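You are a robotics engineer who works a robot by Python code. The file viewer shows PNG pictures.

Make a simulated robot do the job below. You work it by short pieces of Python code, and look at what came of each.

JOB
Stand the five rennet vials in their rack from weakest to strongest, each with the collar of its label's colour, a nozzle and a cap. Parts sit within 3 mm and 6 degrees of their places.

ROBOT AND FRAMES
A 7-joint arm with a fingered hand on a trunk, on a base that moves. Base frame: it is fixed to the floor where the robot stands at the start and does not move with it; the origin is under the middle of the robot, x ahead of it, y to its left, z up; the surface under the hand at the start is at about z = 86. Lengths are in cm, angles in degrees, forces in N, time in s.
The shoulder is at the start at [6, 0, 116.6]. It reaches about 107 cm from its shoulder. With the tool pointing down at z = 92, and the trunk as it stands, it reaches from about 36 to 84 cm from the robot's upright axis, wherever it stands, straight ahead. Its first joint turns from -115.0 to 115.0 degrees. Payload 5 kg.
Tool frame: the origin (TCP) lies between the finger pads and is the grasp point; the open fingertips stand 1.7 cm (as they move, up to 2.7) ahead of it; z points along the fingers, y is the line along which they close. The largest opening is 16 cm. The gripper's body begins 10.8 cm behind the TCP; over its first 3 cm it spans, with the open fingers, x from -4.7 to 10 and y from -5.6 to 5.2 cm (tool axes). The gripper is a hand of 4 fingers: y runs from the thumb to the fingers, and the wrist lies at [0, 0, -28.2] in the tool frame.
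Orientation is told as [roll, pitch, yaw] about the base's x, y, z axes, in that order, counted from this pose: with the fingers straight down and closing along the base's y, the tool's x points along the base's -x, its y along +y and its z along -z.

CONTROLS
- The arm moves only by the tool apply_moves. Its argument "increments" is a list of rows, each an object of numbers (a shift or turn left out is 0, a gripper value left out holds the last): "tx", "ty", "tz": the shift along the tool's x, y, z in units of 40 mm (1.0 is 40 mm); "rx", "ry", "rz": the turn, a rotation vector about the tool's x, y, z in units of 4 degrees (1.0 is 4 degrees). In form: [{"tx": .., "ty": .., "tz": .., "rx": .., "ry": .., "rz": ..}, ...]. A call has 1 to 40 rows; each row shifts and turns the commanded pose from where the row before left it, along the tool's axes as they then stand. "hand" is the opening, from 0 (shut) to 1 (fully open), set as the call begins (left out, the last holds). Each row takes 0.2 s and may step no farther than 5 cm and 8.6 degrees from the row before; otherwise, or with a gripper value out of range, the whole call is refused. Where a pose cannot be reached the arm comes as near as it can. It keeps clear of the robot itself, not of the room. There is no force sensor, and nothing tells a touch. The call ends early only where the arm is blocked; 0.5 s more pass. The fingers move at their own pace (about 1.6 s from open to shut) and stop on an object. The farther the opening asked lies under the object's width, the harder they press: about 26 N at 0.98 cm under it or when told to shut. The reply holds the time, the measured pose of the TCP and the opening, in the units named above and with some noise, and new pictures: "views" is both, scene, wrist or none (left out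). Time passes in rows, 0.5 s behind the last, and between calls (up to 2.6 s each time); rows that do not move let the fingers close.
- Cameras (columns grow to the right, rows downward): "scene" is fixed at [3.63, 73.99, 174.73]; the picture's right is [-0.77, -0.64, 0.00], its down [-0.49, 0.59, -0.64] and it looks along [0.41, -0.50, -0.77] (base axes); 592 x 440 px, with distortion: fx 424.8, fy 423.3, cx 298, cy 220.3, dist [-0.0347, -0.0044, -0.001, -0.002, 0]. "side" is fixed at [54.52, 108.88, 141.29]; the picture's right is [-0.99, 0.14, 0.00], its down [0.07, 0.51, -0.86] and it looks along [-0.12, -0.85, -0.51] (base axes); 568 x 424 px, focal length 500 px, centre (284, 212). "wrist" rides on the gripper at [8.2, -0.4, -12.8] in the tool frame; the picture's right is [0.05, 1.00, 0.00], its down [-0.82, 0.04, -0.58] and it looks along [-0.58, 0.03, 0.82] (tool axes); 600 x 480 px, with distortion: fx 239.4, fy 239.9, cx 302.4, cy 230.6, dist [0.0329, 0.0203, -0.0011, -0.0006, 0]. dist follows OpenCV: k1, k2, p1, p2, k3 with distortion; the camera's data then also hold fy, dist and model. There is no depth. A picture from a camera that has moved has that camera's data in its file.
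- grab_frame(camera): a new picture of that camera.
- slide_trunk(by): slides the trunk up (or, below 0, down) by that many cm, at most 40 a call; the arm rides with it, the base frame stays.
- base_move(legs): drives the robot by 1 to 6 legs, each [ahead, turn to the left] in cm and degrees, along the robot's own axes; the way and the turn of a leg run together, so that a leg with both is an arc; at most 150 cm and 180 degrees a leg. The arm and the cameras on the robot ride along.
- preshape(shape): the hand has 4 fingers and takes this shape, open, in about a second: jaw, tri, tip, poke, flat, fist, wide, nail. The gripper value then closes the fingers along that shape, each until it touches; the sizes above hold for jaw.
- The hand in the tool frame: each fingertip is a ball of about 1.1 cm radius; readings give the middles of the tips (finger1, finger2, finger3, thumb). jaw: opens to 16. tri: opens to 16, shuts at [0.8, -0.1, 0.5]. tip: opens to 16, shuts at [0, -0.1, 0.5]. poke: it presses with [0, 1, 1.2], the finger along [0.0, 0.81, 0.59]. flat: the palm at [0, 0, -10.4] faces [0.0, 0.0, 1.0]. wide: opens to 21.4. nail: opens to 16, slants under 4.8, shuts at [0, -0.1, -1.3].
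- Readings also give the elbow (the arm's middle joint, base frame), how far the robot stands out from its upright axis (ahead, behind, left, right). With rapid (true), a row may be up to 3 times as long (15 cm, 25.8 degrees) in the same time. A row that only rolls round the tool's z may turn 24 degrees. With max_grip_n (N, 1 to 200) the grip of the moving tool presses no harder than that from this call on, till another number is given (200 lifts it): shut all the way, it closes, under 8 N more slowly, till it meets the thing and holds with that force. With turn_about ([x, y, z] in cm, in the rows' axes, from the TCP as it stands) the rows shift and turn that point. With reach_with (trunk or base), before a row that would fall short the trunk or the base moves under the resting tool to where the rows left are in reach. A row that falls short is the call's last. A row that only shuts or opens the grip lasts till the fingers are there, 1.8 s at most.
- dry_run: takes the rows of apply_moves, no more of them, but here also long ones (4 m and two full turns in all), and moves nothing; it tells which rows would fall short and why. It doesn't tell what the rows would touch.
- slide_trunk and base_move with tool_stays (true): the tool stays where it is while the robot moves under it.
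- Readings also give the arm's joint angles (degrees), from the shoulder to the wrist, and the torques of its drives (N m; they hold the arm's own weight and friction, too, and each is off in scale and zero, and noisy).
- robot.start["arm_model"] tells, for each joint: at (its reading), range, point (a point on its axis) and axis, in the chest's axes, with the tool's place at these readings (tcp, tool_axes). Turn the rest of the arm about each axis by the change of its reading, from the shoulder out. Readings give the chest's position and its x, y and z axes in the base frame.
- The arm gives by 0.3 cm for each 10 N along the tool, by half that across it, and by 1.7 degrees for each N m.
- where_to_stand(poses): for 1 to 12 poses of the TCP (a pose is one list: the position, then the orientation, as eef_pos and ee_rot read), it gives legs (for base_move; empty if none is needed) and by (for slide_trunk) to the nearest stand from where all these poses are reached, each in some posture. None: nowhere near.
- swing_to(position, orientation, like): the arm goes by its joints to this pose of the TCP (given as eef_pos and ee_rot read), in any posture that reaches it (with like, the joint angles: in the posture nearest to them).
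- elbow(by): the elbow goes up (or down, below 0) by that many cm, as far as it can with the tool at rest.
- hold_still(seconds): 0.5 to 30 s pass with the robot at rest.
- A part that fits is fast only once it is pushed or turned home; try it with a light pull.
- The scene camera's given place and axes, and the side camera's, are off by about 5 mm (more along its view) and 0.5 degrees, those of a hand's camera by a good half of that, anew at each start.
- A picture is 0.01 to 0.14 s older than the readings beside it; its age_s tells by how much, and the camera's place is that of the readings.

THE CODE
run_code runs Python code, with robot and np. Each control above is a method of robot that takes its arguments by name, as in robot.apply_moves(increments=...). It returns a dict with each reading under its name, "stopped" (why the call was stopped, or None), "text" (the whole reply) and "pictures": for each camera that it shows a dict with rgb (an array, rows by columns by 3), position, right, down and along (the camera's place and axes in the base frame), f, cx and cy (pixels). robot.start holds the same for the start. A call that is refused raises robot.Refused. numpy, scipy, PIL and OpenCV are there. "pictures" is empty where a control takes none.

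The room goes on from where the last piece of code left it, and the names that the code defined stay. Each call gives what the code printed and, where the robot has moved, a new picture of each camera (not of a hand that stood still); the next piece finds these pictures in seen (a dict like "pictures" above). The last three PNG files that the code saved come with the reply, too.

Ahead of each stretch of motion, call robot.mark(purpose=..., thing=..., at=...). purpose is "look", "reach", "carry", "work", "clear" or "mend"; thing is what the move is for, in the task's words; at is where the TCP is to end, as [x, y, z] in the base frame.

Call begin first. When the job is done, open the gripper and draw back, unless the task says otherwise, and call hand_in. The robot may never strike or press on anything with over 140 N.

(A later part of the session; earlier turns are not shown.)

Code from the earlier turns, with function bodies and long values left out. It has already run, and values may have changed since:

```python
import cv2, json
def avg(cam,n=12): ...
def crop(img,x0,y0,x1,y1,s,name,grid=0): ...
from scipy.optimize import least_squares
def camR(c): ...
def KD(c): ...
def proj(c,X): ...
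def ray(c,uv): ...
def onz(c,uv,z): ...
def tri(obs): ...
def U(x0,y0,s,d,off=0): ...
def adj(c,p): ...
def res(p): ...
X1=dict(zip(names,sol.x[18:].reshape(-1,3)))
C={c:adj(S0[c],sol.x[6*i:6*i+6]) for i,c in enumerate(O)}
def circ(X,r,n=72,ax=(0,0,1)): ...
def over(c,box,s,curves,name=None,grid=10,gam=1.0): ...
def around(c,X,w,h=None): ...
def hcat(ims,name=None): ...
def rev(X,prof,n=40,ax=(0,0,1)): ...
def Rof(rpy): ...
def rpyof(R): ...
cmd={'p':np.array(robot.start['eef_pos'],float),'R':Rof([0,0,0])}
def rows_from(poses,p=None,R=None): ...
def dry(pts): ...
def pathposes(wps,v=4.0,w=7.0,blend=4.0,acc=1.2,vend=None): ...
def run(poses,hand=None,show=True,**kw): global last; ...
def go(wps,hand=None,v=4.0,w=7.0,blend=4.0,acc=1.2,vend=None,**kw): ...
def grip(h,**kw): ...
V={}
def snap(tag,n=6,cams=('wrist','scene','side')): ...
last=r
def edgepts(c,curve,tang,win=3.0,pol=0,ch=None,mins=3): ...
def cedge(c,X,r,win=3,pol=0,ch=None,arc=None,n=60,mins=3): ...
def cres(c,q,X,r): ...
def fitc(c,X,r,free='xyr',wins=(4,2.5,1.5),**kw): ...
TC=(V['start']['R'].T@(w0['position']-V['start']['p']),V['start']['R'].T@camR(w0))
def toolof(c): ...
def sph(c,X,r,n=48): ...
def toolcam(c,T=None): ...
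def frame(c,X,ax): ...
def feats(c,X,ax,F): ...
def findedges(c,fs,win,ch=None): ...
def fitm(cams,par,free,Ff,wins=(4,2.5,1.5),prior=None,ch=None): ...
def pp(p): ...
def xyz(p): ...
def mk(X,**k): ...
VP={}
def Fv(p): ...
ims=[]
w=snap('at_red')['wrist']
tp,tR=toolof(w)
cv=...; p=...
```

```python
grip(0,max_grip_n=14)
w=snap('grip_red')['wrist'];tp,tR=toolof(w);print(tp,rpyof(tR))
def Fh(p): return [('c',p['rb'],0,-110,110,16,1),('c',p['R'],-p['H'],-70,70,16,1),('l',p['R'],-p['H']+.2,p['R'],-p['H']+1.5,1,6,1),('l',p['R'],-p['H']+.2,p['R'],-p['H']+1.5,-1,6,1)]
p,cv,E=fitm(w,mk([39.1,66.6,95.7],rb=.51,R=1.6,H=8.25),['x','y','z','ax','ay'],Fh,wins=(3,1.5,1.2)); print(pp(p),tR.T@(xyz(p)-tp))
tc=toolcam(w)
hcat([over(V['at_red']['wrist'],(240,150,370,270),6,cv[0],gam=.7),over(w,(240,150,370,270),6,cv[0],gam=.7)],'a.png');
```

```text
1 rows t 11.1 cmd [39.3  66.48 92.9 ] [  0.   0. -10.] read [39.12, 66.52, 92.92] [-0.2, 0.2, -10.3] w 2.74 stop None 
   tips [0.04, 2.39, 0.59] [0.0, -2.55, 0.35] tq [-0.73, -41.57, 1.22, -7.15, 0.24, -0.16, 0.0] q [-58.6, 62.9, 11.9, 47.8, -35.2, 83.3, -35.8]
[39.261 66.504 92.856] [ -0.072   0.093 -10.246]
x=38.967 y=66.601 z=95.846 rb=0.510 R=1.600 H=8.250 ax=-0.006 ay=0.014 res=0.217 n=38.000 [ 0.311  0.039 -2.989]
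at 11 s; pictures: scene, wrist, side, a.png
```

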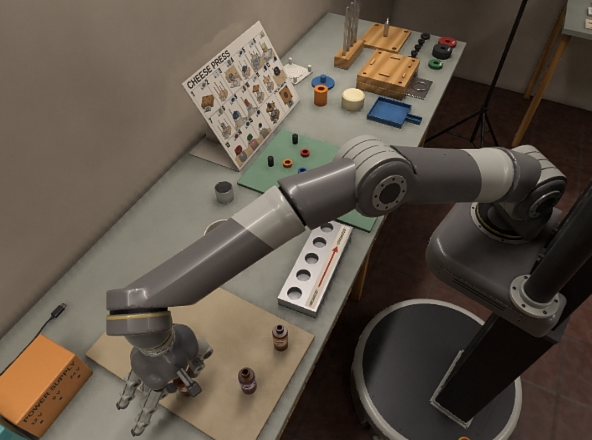

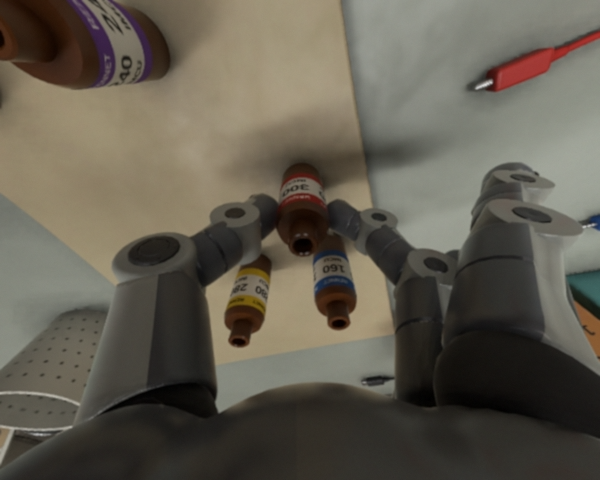

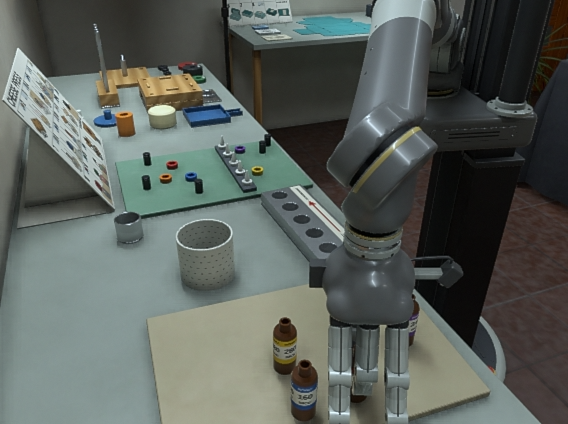

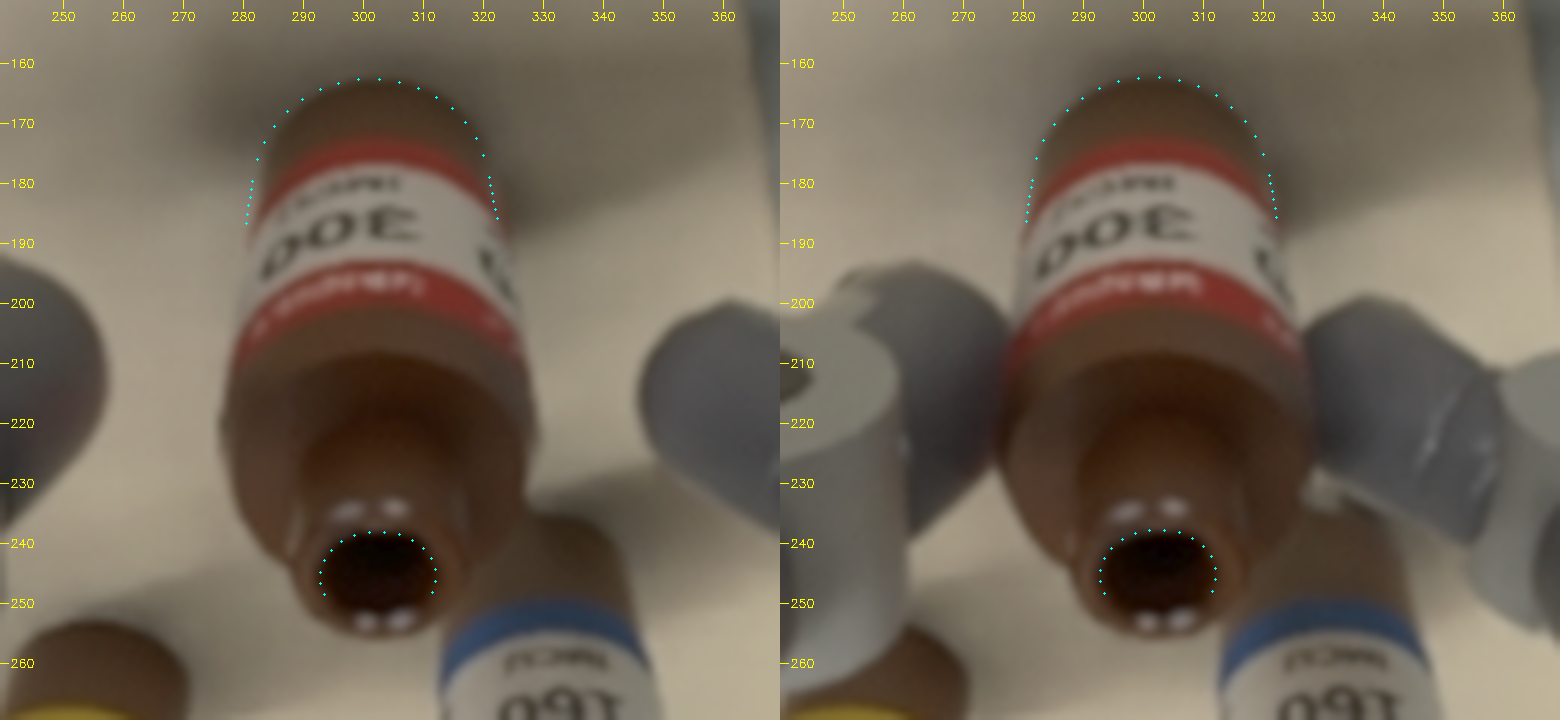

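```python
print(last['fingertips'])
H={'h5':np.array([42.148,15.236,89.04]),'h4':np.array([40.614,20.441,89.04]),'h3':np.array([39.089,25.599,89.04]),'h2':np.array([37.582,30.71,89.04]),'h1':np.array([36.071,35.857,89.04])}
YAW=-73.6;RY=Rof([0,0,YAW])
robot.mark(purpose="carry",thing="red rennet vial (300) to the strongest hole of the rack",at=[42.2,15.2,92.4])
go([((39.3,66.48,103),Rof([0,0,-10])),((42.2,15.1,101.5),RY),((42.2,15.1,95.4),RY)],blend=[5,4],vend=.7)
w=snap('over_h5')['wrist'];tp,tR=toolof(w);print(tp,rpyof(tR))
cs=[]
for n in('h4','h3','h2'):
    X,r,q,e=fitc(w,H[n],1.73,pol=1,wins=(6,2.5,1.5)); print(n,X,round(r,3),len(q),round(e,2),X-H[n]); cs.append(circ(X,r,40))
p,cv,E=fitm(w,mk(tp+tR@[.31,.04,-2.99],rb=.51,R=1.6,H=8.25),['x','y','z','ax','ay'],Fh,wins=(3,1.5,1.2)); print(pp(p),tR.T@(xyz(p)-tp))
over(w,(220,0,390,270),4.5,cv[0]+cs+[circ(H['h5'],1.73,40)],'a.png',gam=.7);
```

```text
[[2.94, 10.94, -0.17], [0.04, 2.39, 0.59], [-3.0, 10.91, -0.22], [0.0, -2.55, 0.35]]
21 rows t 15.7 cmd [42.2 15.1 95.4] [  0.    0.  -73.6] read [42.15, 15.14, 95.38] [-0.2, 0.0, -73.6] w 2.7 stop None 
   tips [0.04, 2.39, 0.59] [0.0, -2.55, 0.35] tq [-0.14, -19.95, -0.59, -4.1, 0.27, -0.28, 0.04] q [-25.9, 13.9, -3.5, 130.6, -9.2, 41.5, -5.9]
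[42.193 15.113 95.299] [ -0.194   0.065 -73.568]
h4 [40.753 20.578 89.04 ] 1.73 60 0.13 [0.139 0.137 0.   ]
h3 [39.236 25.687 89.04 ] 1.73 26 0.1 [0.147 0.088 0.   ]
Traceback (most recent call last):
  File "code9", line 35, in f
    v=np.r_[X,r];v[idx]=p; return cres(c,q,v[:3],v[3])
                                  ~~~~^^^^^^^^^^^^^^^^
  File "code9", line 27, in cres
    P=np.atleast_2d(onz(c,q,X[2])); d=P[:,:2]-X[:2]; e=d/np.linalg.norm(d,axis=1)[:,None]
                    ~~~^^^^^^^^^^
  File "code4", line 23, in onz
    d=ray(c,uv); return (c['position']+d*((z-c['position'][2])/d[:,2])[:,None]).squeeze()
  File "code4", line 19, in ray
    p=cv2.undistortPointsIter(np.array(uv,float).reshape(-1,1,2),K,D,None,None,(3,100,1e-9)).reshape(-1,2)
      ~~~~~~~~~~~~~~~~~~~~~~~^^^^^^^^^^^^^^^^^^^^^^^^^^^^^^^^^^^^^^^^^^^^^^^^^^^^^^^^^^^^^^^
cv2.error: OpenCV(4.12.0) /io/opencv/modules/calib3d/src/undistort.dispatch.cpp:347: error: (-215:Assertion failed) CV_IS_MAT(_src) && CV_IS_MAT(_dst) && (_src->rows == 1 || _src->cols == 1) && (_dst->rows == 1 || _dst->cols == 1) && _src->cols + _src->rows - 1 == _dst->rows + _dst->cols - 1 && (CV_MAT_TYPE(_src->type) == CV_32FC2 || CV_MAT_TYPE(_src->type) == CV_64FC2) && (CV_MAT_TYPE(_dst->type) == CV_32FC2 || CV_MAT_TYPE(_dst->type) == CV_64FC2) in function 'cvUndistortPointsInternal'
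at 16 s; pictures: scene, wrist, side
```

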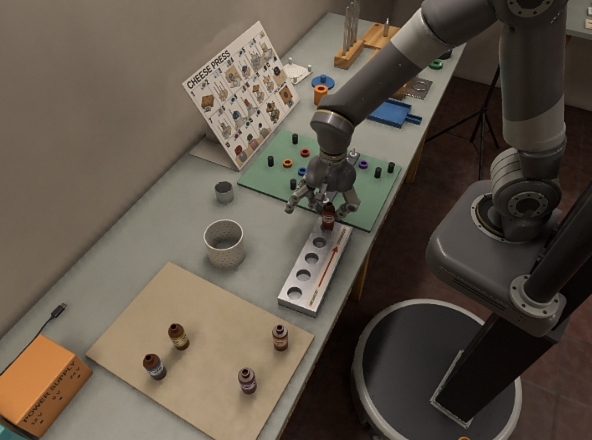

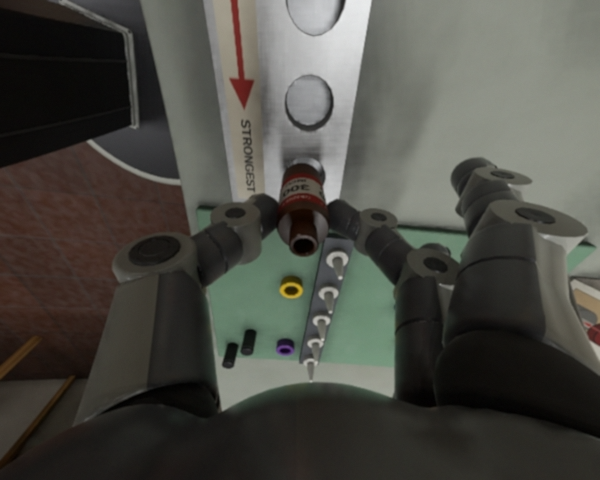

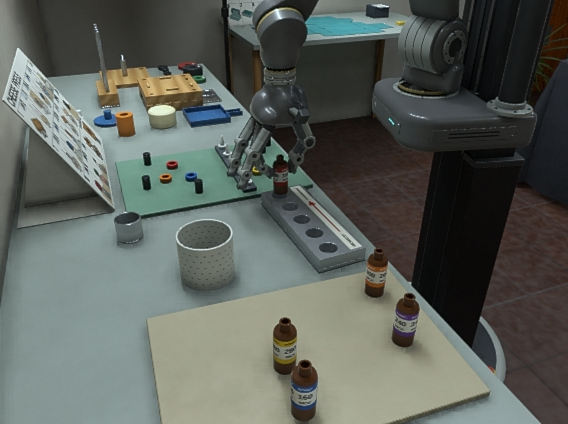

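```python
def rackfit(w,ns,part=None,z=None):
    d=np.zeros(3);out={}
    for n in ns:
        X,r,q,e=fitc(w,H[n]+d,1.73,free='xy',pol=1,wins=(5,2.5,1.5)); d=X-H[n]; out[n]=(X,q); print(n,X,len(q),round(e,2),d)
    return out
o=rackfit(w,['h4','h3'])
X5,r,q,e=fitc(w,H['h5']+o['h4'][0]-H['h4'],1.73,free='xy',pol=1,wins=(2,1.5),arc=(106.4,55)); print('h5',X5,e,X5-H['h5'])
p,cv,E=fitm(w,mk(tp+tR@[.31,.04,-2.99],rb=.51,R=1.6,H=8.25),['x','y','z','ax','ay'],Fh,wins=(2,1.5,1.2)); print(pp(p),tR.T@(xyz(p)-tp))
def foot(p): a=np.array([p.get('ax',0),p.get('ay',0),1]); return xyz(p)-p['H']*a/np.linalg.norm(a)
print('foot',foot(p),'tool',tR.T@(foot(p)-tp),'hole-foot in tool',tR.T@(X5-foot(p)))
hcat([over(w,(260,60,350,270),5,cv[0]+[circ(X5,1.73,40),circ(o['h4'][0],1.73,40)],gam=.7),over(V['over_h5']['side'],(255,145,310,215),12,[],gam=.7)],'a.png');
crop(w['rgb'],270,225,370,385,6,'b.png',10);
```

```text
h4 [40.753 20.578 89.04 ] 60 0.13 [0.139 0.137 0.   ]
h3 [39.236 25.688 89.04 ] 26 0.1 [0.147 0.089 0.   ]
h5 [42.059 15.712 89.04 ] 0.33865122824238014 [-0.089  0.476  0.   ]
x=42.073 y=15.765 z=98.765 rb=0.510 R=1.600 H=8.250 ax=0.003 ay=0.038 res=0.259 n=41.000 [ 0.663  0.058 -3.465]
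foot [42.051 15.45  90.521] tool [ 0.358 -0.025  4.779] hole-foot in tool [0.247 0.087 1.481]
at 16 s; pictures: a.png, b.png
```

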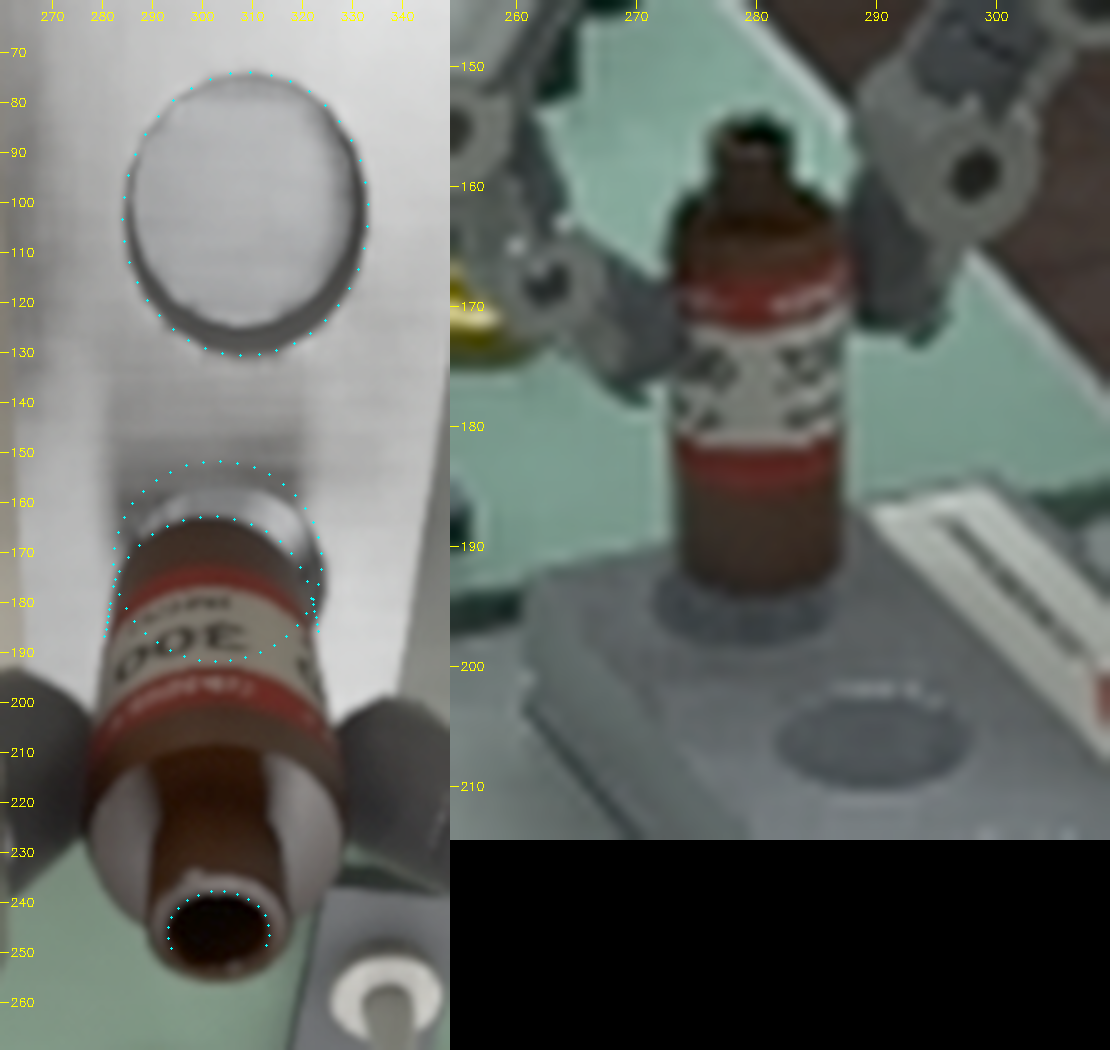

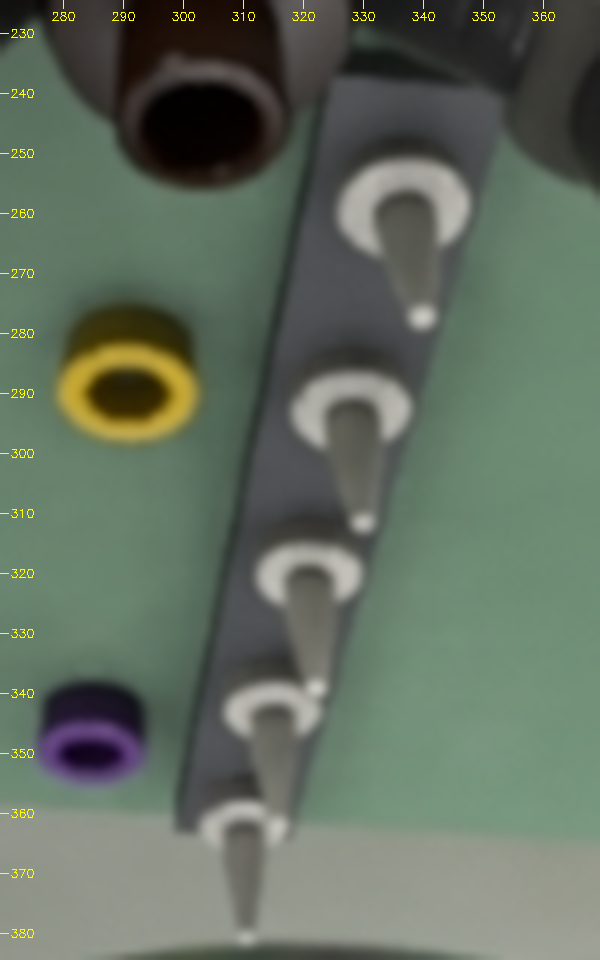

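```python
def shiftcam(c,pairs):
    """small rotation of camera so that 3D points land on given px"""
    def f(p):
        cc=adj(c,[0,0,0,p[0],p[1],0]); return np.concatenate([proj(cc,X)[0]-uv for X,uv in pairs])
    s=least_squares(f,[0,0]); return adj(c,[0,0,0,s.x[0],s.x[1],0]),s.fun
def withimg(c,src): d=dict(c); d['rgb']=src['rgb']; return d
Hn={n:H[n]+np.array([.14,.13,0]) for n in H}; Hn['h5']=np.array([42.275,15.42,89.04])
CF={}
for c in('scene','side'):
    prs=[]
    for n in H:
        X,r,q,e=fitc(C[c],X1[n],1.73,free='xyr',pol=1,wins=(1.5,1.2,1)); prs.append((Hn[n],proj(C[c],X)[0])); print(c,n,X,round(r,3),round(e,2))
    CF[c],e=shiftcam(C[c],prs[:3]);print(e)
def Fs(p): return [('c',p['R'],-p['H'],-70,70,10,1),('l',p['R'],-p['H']+.5,p['R'],-p['H']+1.6,1,5,1),('l',p['R'],-p['H']+.5,p['R'],-p['H']+1.6,-1,5,1)]
v=V['over_h5'];cams=[w]+[withimg(CF[c],v[c]) for c in('scene','side')]
p,cv,E=fitm(cams,mk(tp+tR@[.2,.04,-2.85],rb=.51,R=1.58,H=8.3),['x','y','z','R'],Fs,wins=(2,1.5,1.2)); print(pp(p),'foot tool',tR.T@(foot(p)-tp),'hole-foot',tR.T@(Hn['h5']-foot(p)))
hcat([over(c,around(c,foot(p)+[0,0,2],k,k*1.3),int(240/k),cv[i]+[circ(Hn['h5'],1.73,30)]+rev(xyz(p),[(.5,0)],16),gam=.7) for i,(c,k) in enumerate(zip(cams,(48,20,24)))],'a.png');
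```

```text
scene h5 [42.315 15.189 89.036] 1.69 0.09
scene h4 [40.783 20.331 89.037] 1.712 0.09
scene h3 [39.241 25.501 89.034] 1.699 0.06
scene h2 [37.699 30.648 89.036] 1.728 0.07
scene h1 [36.169 35.821 89.038] 1.726 0.07
[ 0.069 -0.012 -0.01   0.025 -0.06  -0.012]
side h5 [42.412 15.279 89.036] 1.638 0.14
side h4 [40.874 20.418 89.037] 1.65 0.11
side h3 [39.343 25.545 89.034] 1.658 0.07
side h2 [37.793 30.704 89.036] 1.656 0.06
side h1 [36.248 35.858 89.038] 1.66 0.12
[ 0.008 -0.076 -0.023 -0.014  0.015  0.09 ]
x=42.032 y=15.343 z=98.282 rb=0.510 R=1.534 H=8.300 res=0.110 n=53.000 foot tool [ 0.259 -0.072  5.318] hole-foot [0.004 0.258 0.941]
at 16 s; pictures: a.png
```

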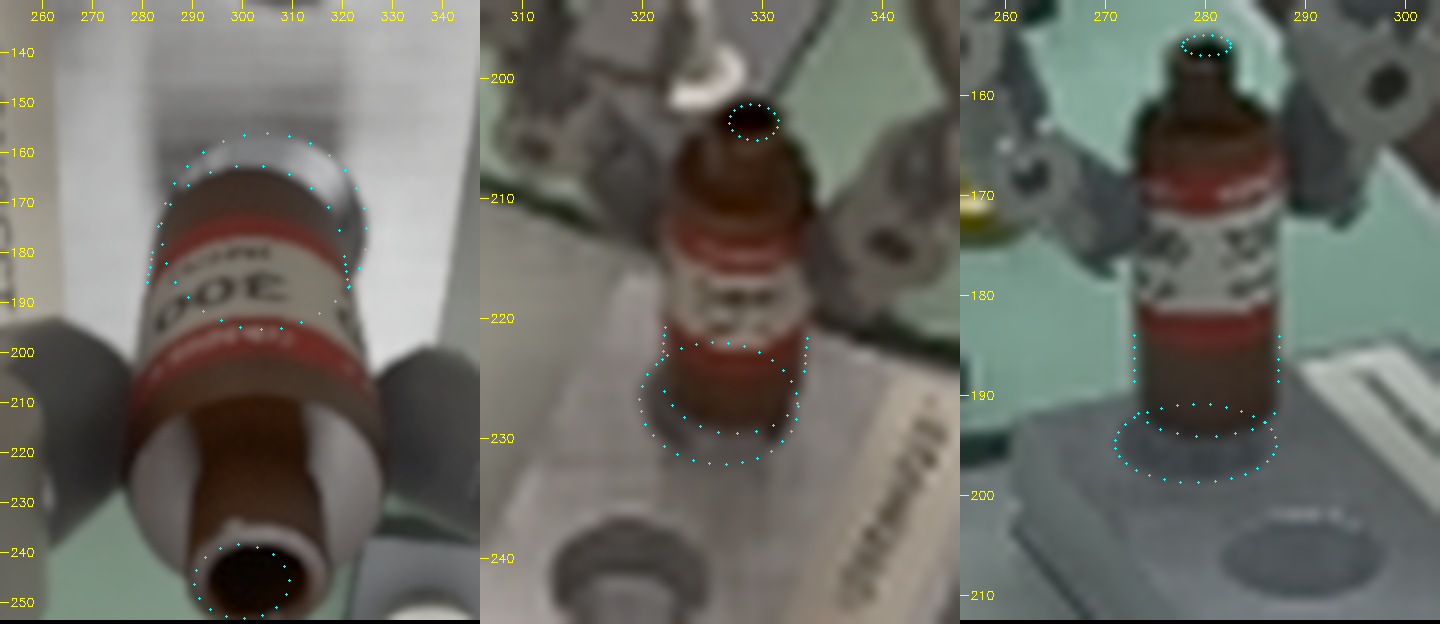

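```python
X4=o['h4'][0]
for rr in(1.73,1.68,1.63):
    Xf,r,q,e=fitc(w,X4-[0,0,2.2],rr,free='z',pol=-1,wins=(3,1.5),arc=(-73,60)); print('floor',rr,Xf,e)
    Xf,r,q,e=fitc(C['scene'],np.array([36.169,35.821,89.038-2.2]),rr,free='z',pol=-1,wins=(2,1.5),arc=(-50,50)); print('floor scene',rr,Xf,e)
p1=cmd['p']+cmd['R']@[0.03,0.22,0]
go([(p1+[0,0,-.45],RY),(p1+[0,0,-2.6],RY)],v=.7,acc=.4,blend=.2)
w=snap('in_h5')['wrist'];tp,tR=toolof(w);print(tp,rpyof(tR))
hcat([over(V['over_h5']['wrist'],(260,140,350,270),6,[],gam=.7),over(w,(260,140,350,270),6,[],gam=.7),over(V['in_h5']['side'],(255,145,310,210),12,[],gam=.7)],'a.png');
```

```text
floor 1.73 [40.753 20.578 86.982] 0.13925686736591253
floor scene 1.73 [36.169 35.821 86.911] 0.09180562288608762
floor 1.68 [40.753 20.578 87.256] 0.1209131922726297
floor scene 1.68 [36.169 35.821 87.011] 0.09018589679358655
floor 1.63 [40.753 20.578 87.52 ] 0.136417626464973
floor scene 1.63 [36.169 35.821 87.107] 0.09385555137655344
6 rows t 17.2 cmd [42.403 15.191 92.8  ] [  0.    0.  -73.6] read [42.26, 15.15, 92.9] [-0.2, 0.0, -73.6] w 2.7 stop None 
   tips [0.04, 2.39, 0.59] [0.0, -2.55, 0.35] tq [-0.09, -20.81, -0.6, -3.65, 0.3, -0.29, -0.04] q [-25.6, 17.3, -3.2, 131.0, -7.6, 37.0, -5.0]
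[42.138 15.097 92.818] [ -0.051   0.149 -73.642]
at 17 s; pictures: scene, wrist, side, a.png
```

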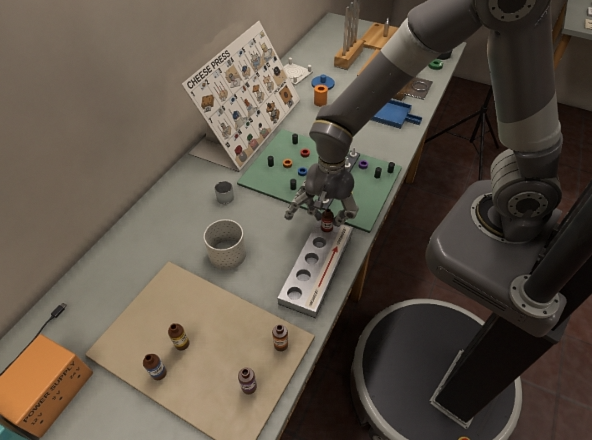

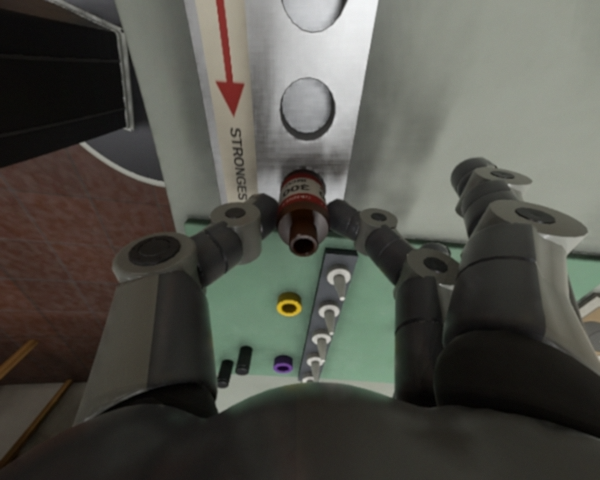

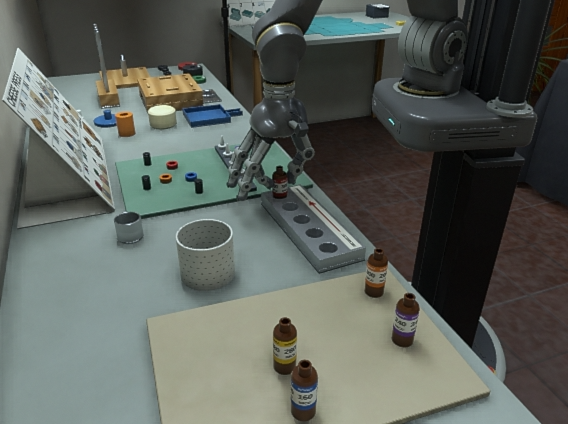

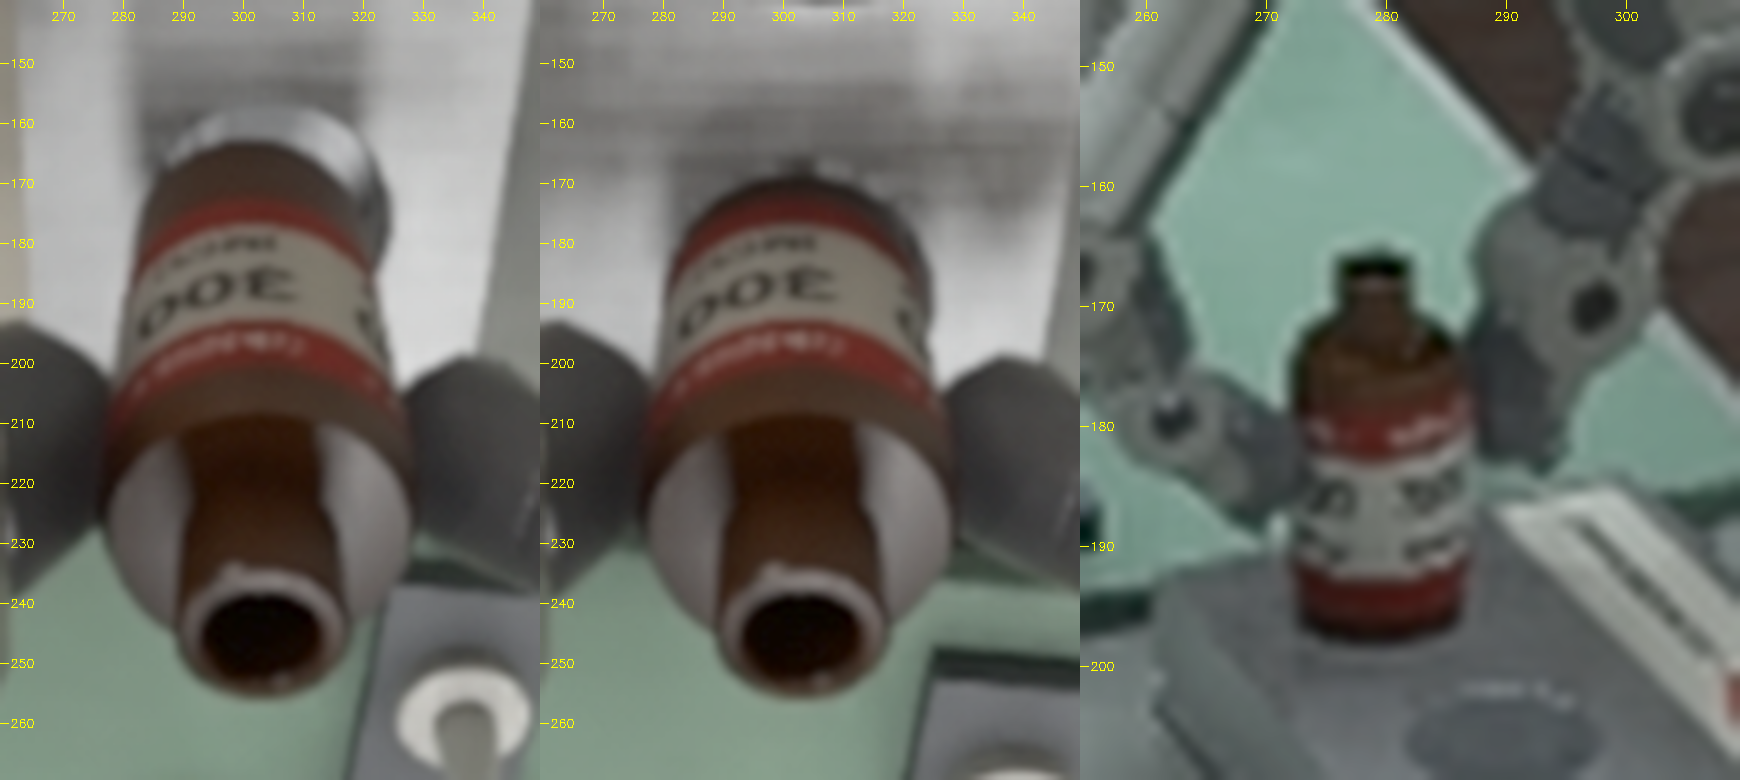

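```python
H=Hn
o=rackfit(w,['h4','h3'])
go([(cmd['p']+[0,0,-.5],RY)],v=.4,acc=.3)
w=snap('down_h5')['wrist'];tp,tR=toolof(w);print(tp,rpyof(tR))
o=rackfit(w,['h4','h3'])
def shift2(a,b,box):
    x0,y0,x1,y1=box; A=cv2.cvtColor(a['rgb'][y0:y1,x0:x1],cv2.COLOR_RGB2GRAY).astype(np.float32);B=cv2.cvtColor(b['rgb'],cv2.COLOR_RGB2GRAY).astype(np.float32)
    m=cv2.matchTemplate(B[y0-12:y1+12,x0-12:x1+12],A,cv2.TM_CCOEFF_NORMED); iy,ix=np.unravel_index(m.argmax(),m.shape)
    M=np.array([[1,0,x0+ix-12],[0,1,y0+iy-12]],np.float32)
    try: _,M=cv2.findTransformECC(A,B,M,cv2.MOTION_TRANSLATION,(3,60,1e-5),None,1)
    except Exception: pass
    return np.round(M[:,2]-[x0,y0],2),round(float(m.max()),2)
print('label',shift2(V['in_h5']['wrist'],w,(285,178,320,202)),'mouth',shift2(V['in_h5']['wrist'],w,(290,232,316,254)))
print('side',shift2(V['in_h5']['side'],V['down_h5']['side'],(274,164,284,194)),shift2(V['in_h5']['side'],V['down_h5']['side'],(255,150,270,185)))
```

```text
h4 [40.582 20.509 89.04 ] 60 0.15 [-0.172 -0.062  0.   ]
h3 [39.063 25.627 89.04 ] 23 0.08 [-0.166 -0.102  0.   ]
3 rows t 18.0 cmd [42.403 15.191 92.3  ] [  0.    0.  -73.6] read [42.29, 15.11, 92.44] [-0.1, 0.0, -73.6] w 2.69 stop None 
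   tips [0.04, 2.39, 0.59] [0.0, -2.55, 0.35] tq [-0.34, -19.13, -0.68, -3.38, 0.29, -0.45, 0.03] q [-25.6, 17.9, -3.2, 131.0, -7.3, 36.2, -4.8]
[42.238 15.238 92.357] [ -0.098   0.152 -73.57 ]
h4 [40.655 20.647 89.04 ] 60 0.1 [-0.099  0.076  0.   ]
h3 [39.135 25.756 89.04 ] 22 0.1 [-0.094  0.027  0.   ]
label (array([-0.09,  0.22]), 0.98) mouth (array([-0.47,  0.19]), 0.98)
side (array([0.01, 1.7 ]), 0.96) (array([-0.05,  1.98]), 0.99)
at 18 s; pictures: scene, wrist, side
```

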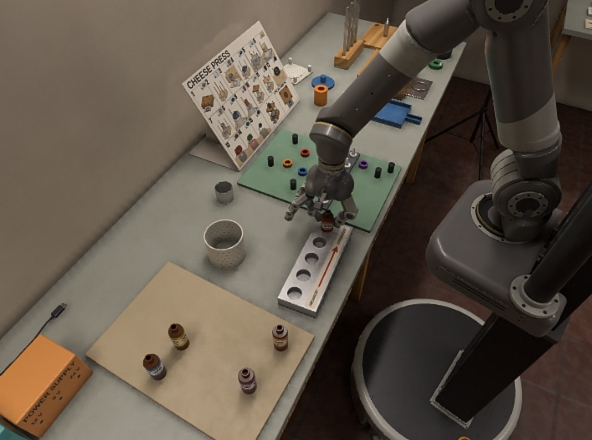

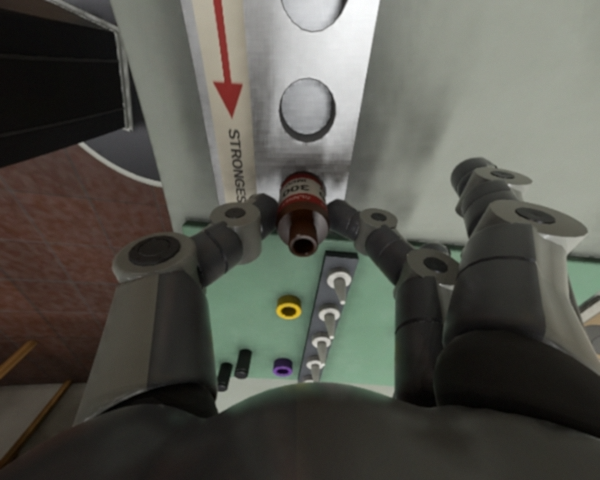

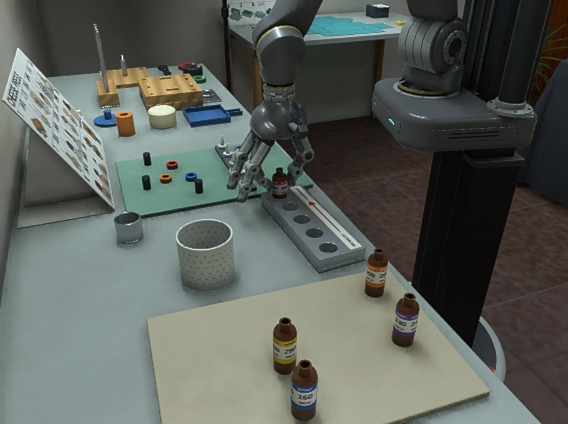

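```python
print('box corners',onz(C['scene'],[(92,373),(74,357),(42,335)],86.1),onz(C['scene'],[(77,357),(42,335)],93))
OPV=5.6/16
robot.mark(purpose="clear",thing="red rennet vial (300)",at=[42.4,15.2,99])
grip(OPV)
snap('rel_h5')
robot.mark(purpose="reach",thing="yellow rennet vial (280)",at=[47.65,60.6,92.9])
go([(np.r_[cmd['p'][:2],101],RY),((47.65,60.55,101),RY),((47.65,60.55,98.2),RY)],blend=[4,2.8])
w=snap('pre_yellow')['wrist'];tp,tR=toolof(w);print(tp,rpyof(tR))
def cmdcam(v,T=None):
    T=T or TC; d=dict(v['wrist']); d['position']=v['cp']+v['cR']@T[0]; d['right'],d['down'],d['along']=(v['cR']@T[1]).T; return d
wc=cmdcam(V['pre_yellow'])
p,cv,E=fitm(wc,mk([47.6,60.65,95.65],rb=.51,R=1.58,H=8.3),['x','y','R'],Fv,wins=(4,2,1.2)); print(pp(p),cmd['R'].T@(xyz(p)-cmd['p']))
over(wc,(240,0,400,250),4,cv[0],'a.png',gam=.7);
```

```text
box corners [[57.782 77.022 86.1  ]
 [63.894 77.534 86.1  ]
 [74.109 79.384 86.1  ]] [[58.747 76.901 93.   ]
 [68.639 79.003 93.   ]]
1 rows t 19.5 cmd [42.403 15.191 92.3  ] [  0.    0.  -73.6] read [42.36, 15.04, 92.28] [-0.1, 0.0, -73.6] w 5.45 stop None 
   tips [-0.05, 3.8, 0.63] [0.01, -4.02, 0.36] tq [-0.58, -20.21, -0.84, -3.67, 0.21, -0.22, -0.01] q [-25.6, 18.0, -3.1, 131.1, -7.2, 36.0, -4.8]
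17 rows t 23.4 cmd [47.65 60.55 98.2 ] [  0.    0.  -73.6] read [47.66, 60.58, 98.16] [-0.2, 0.0, -73.6] w 5.48 stop None 
   tips [-0.05, 3.8, 0.63] [0.01, -4.02, 0.36] tq [0.17, -40.57, -0.15, -6.73, 0.23, -0.29, 0.04] q [-55.0, 57.4, 1.2, 49.6, -26.3, 86.9, 14.1]
[47.55  60.497 98.109] [ -0.111   0.074 -73.64 ]
x=47.716 y=60.782 z=95.650 rb=0.510 R=1.613 H=8.300 res=0.220 n=52.000 [0.204 0.129 2.55 ]
at 23 s; pictures: scene, wrist, side, a.png
```

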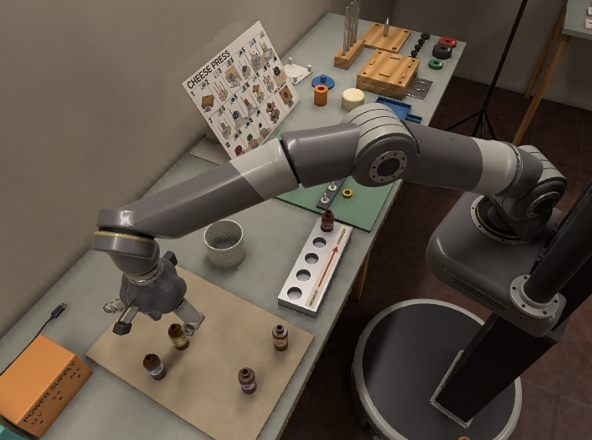

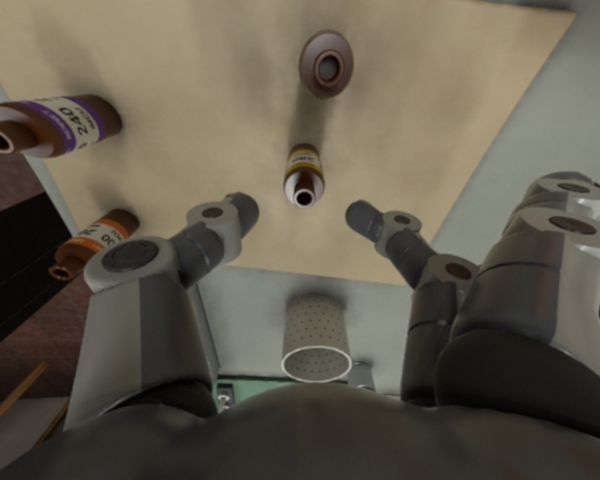

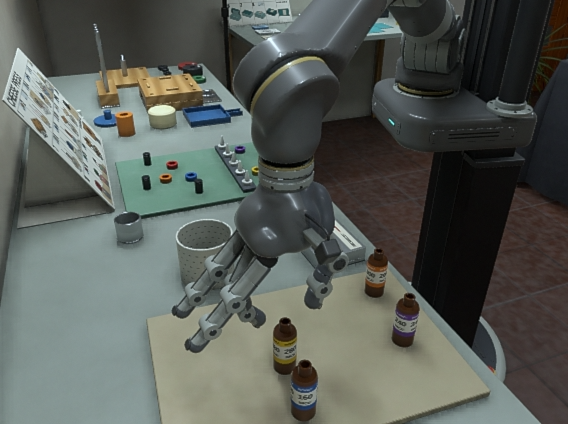

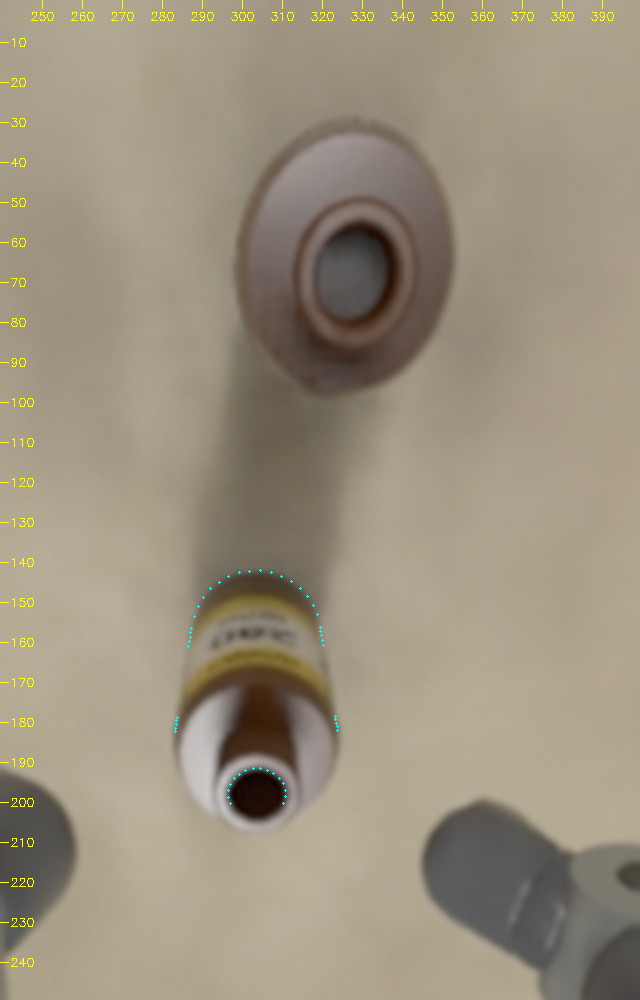

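```python
def grabvial(tag,X,R,z=92.9):
    tgt=np.array([X[0],X[1],z])-R@[.08,.02,0]
    go([(tgt,R)],v=2.5,acc=.8)
    snap('at_'+tag,cams=('wrist',))
    grip(0,max_grip_n=14)
    wc=cmdcam(snap('grip_'+tag))
    p,cv,E=fitm(wc,mk([X[0],X[1],95.65],rb=.51,R=1.58,H=8.3),['x','y','ax','ay','R'],Fh,wins=(3,1.5,1.2))
    print(pp(p),'mouth',cmd['R'].T@(xyz(p)-cmd['p']),'foot',cmd['R'].T@(foot(p)-cmd['p']))
    hcat([over(cmdcam(V['at_'+tag]),(240,150,370,270),5,cv[0],gam=.7),over(wc,(240,150,370,270),5,cv[0],gam=.7)],'a.png')
    return cmd['R'].T@(foot(p)-cmd['p']),cmd['R'].T@(xyz(p)-cmd['p'])
ft,mo=grabvial('yellow',xyz(p),RY)
pr,cv,E=fitm(cmdcam(V['grip_red']),mk([39.2,66.6,95.65],rb=.51,R=1.58,H=8.3),['x','y','ax','ay','R'],Fh,wins=(3,1.5,1.2)); print('red was',V['grip_red']['cR'].T@(xyz(pr)-V['grip_red']['cp']),V['grip_red']['cR'].T@(foot(pr)-V['grip_red']['cp']))
```

```text
6 rows t 24.9 cmd [47.719 60.7   92.9  ] [  0.    0.  -73.6] read [47.73, 60.69, 92.86] [-0.2, 0.0, -73.6] w 5.48 stop None 
   tips [-0.05, 3.8, 0.63] [0.01, -4.02, 0.36] tq [-0.79, -41.51, -0.34, -6.64, 0.22, -0.31, 0.05] q [-54.8, 60.7, 1.7, 51.3, -24.4, 80.6, 16.7]
1 rows t 26.8 cmd [47.719 60.7   92.9  ] [  0.    0.  -73.6] read [47.73, 60.69, 92.88] [-0.1, 0.0, -73.6] w 2.76 stop None 
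   tips [-0.11, 2.26, 0.6] [-0.01, -2.6, 0.35] tq [-0.51, -41.28, -0.3, -7.1, 0.19, -0.23, 0.01] q [-54.8, 60.6, 1.7, 51.4, -24.4, 80.5, 16.8]
x=47.801 y=60.814 z=95.650 rb=0.510 R=1.621 H=8.300 ax=0.017 ay=0.007 res=0.077 n=41.000 mouth [ 0.087  0.111 -2.75 ] foot [ 0.072 -0.039  5.549]
red was [ 0.137  0.062 -2.75 ] [ 0.167 -0.077  5.549]
at 27 s; pictures: scene, wrist, side, a.png
```

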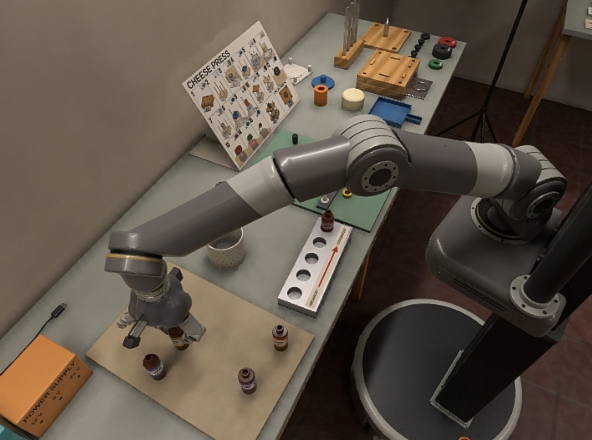

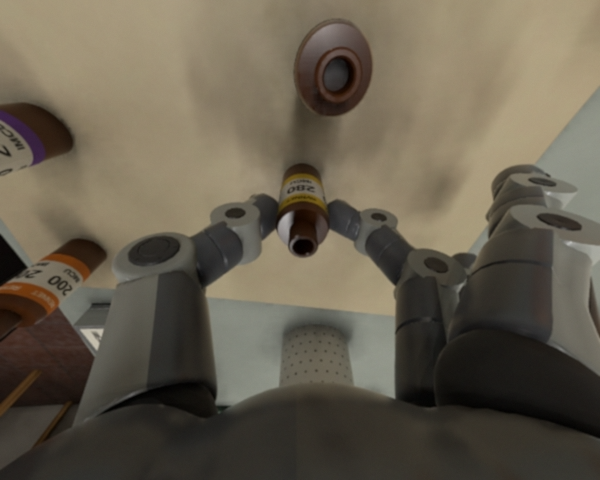

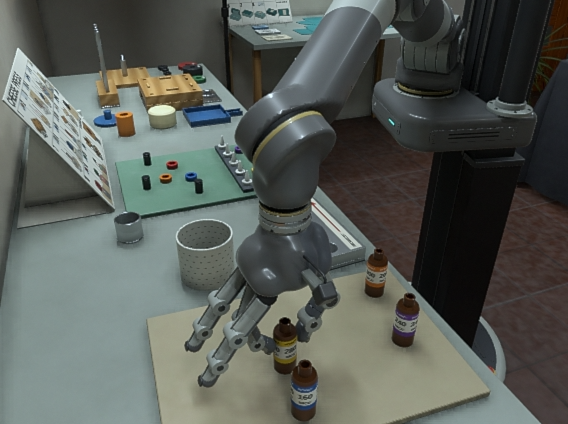

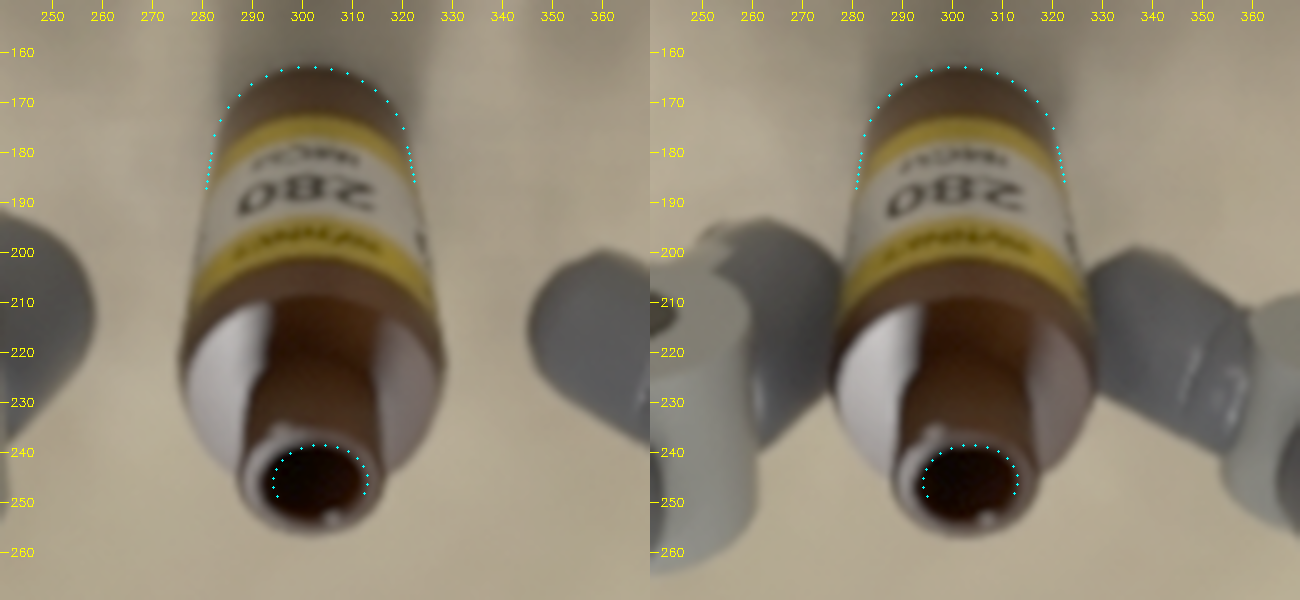

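```python
FR=np.array([.167,-.077,0]); C5=np.array([42.403,15.191,0])
def holecmd(n,ft): return C5+(H[n]-H['h5'])+RY@((FR-ft)*[1,1,0]+[0,.05,0])
def overhole(n,ft,tag,nb):
    t=holecmd(n,ft)
    go([(cmd['p']+[0,0,6],cmd['R']),(t+[0,0,99],RY),(t+[0,0,95.1],RY)],blend=[4,3],vend=.7)
    return checkhole(n,tag,nb)
def checkhole(n,tag,nb):
    v=snap('over_'+n); wc=cmdcam(v)
    print('in hand',shift2(V['grip_'+tag]['wrist'],wc,(285,178,320,202)),shift2(V['grip_'+tag]['wrist'],wc,(290,232,316,254)))
    cs=[]
    if nb:
        o=rackfit(wc,nb); X=H[n]+o[nb[0]][0]-H[nb[0]]
    else: X=H[n]
    print('hole in tool',cmd['R'].T@(X-cmd['p']),' (red went in with',RY.T@(X5c-V['in_h5']['cp']),')')
    hcat([over(wc,(260,130,350,270),6,[circ(X,1.73,30)],gam=.7),over(withimg(CF['side'],v['side']),around(CF['side'],H[n]+[0,0,3],25,35),12,[],gam=.7)],'a.png')
    return X
oo=rackfit(cmdcam(V['over_h5']),['h4','h3']); X5c=oo['h4'][0]+H['h5']-H['h4']
oo=rackfit(cmdcam(V['in_h5']),['h4','h3']); oo=rackfit(cmdcam(V['down_h5']),['h4','h3'])
robot.mark(purpose="carry",thing="yellow rennet vial (280) to the fourth hole",at=[40.9,20.4,92.35])
X=overhole('h4',ft,'yellow',['h3','h2'])
```

```text
h4 [40.79  20.559 89.04 ] 60 0.16 [ 0.036 -0.012  0.   ]
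h3 [39.274 25.679 89.04 ] 26 0.09 [ 0.045 -0.05   0.   ]
h4 [40.846 20.596 89.04 ] 60 0.13 [0.092 0.025 0.   ]
h3 [39.326 25.708 89.04 ] 23 0.08 [ 0.097 -0.021  0.   ]
h4 [40.825 20.601 89.04 ] 60 0.15 [0.071 0.03  0.   ]
h3 [39.311 25.7   89.04 ] 22 0.16 [ 0.082 -0.029  0.   ]
17 rows t 30.7 cmd [40.867 20.436 95.1  ] [  0.    0.  -73.6] read [40.76, 20.48, 95.15] [-0.2, 0.0, -73.6] w 2.77 stop None 
   tips [-0.11, 2.26, 0.6] [-0.01, -2.6, 0.35] tq [-0.79, -20.59, -0.66, -4.29, 0.18, -0.31, 0.05] q [-30.8, 15.5, -0.4, 128.6, -10.5, 41.9, 2.8]
in hand (array([0.34, 0.12]), 0.96) (array([0.63, 0.33]), 0.67)
h3 [39.201 25.708 89.04 ] 60 0.13 [-0.028 -0.021  0.   ]
h2 [37.686 30.82  89.04 ] 27 0.14 [-0.036 -0.02   0.   ]
hole in tool [ 0.149 -0.103  6.06 ]  (red went in with [ 0.234 -0.026  3.76 ] )
at 31 s; pictures: scene, wrist, side, a.png
```

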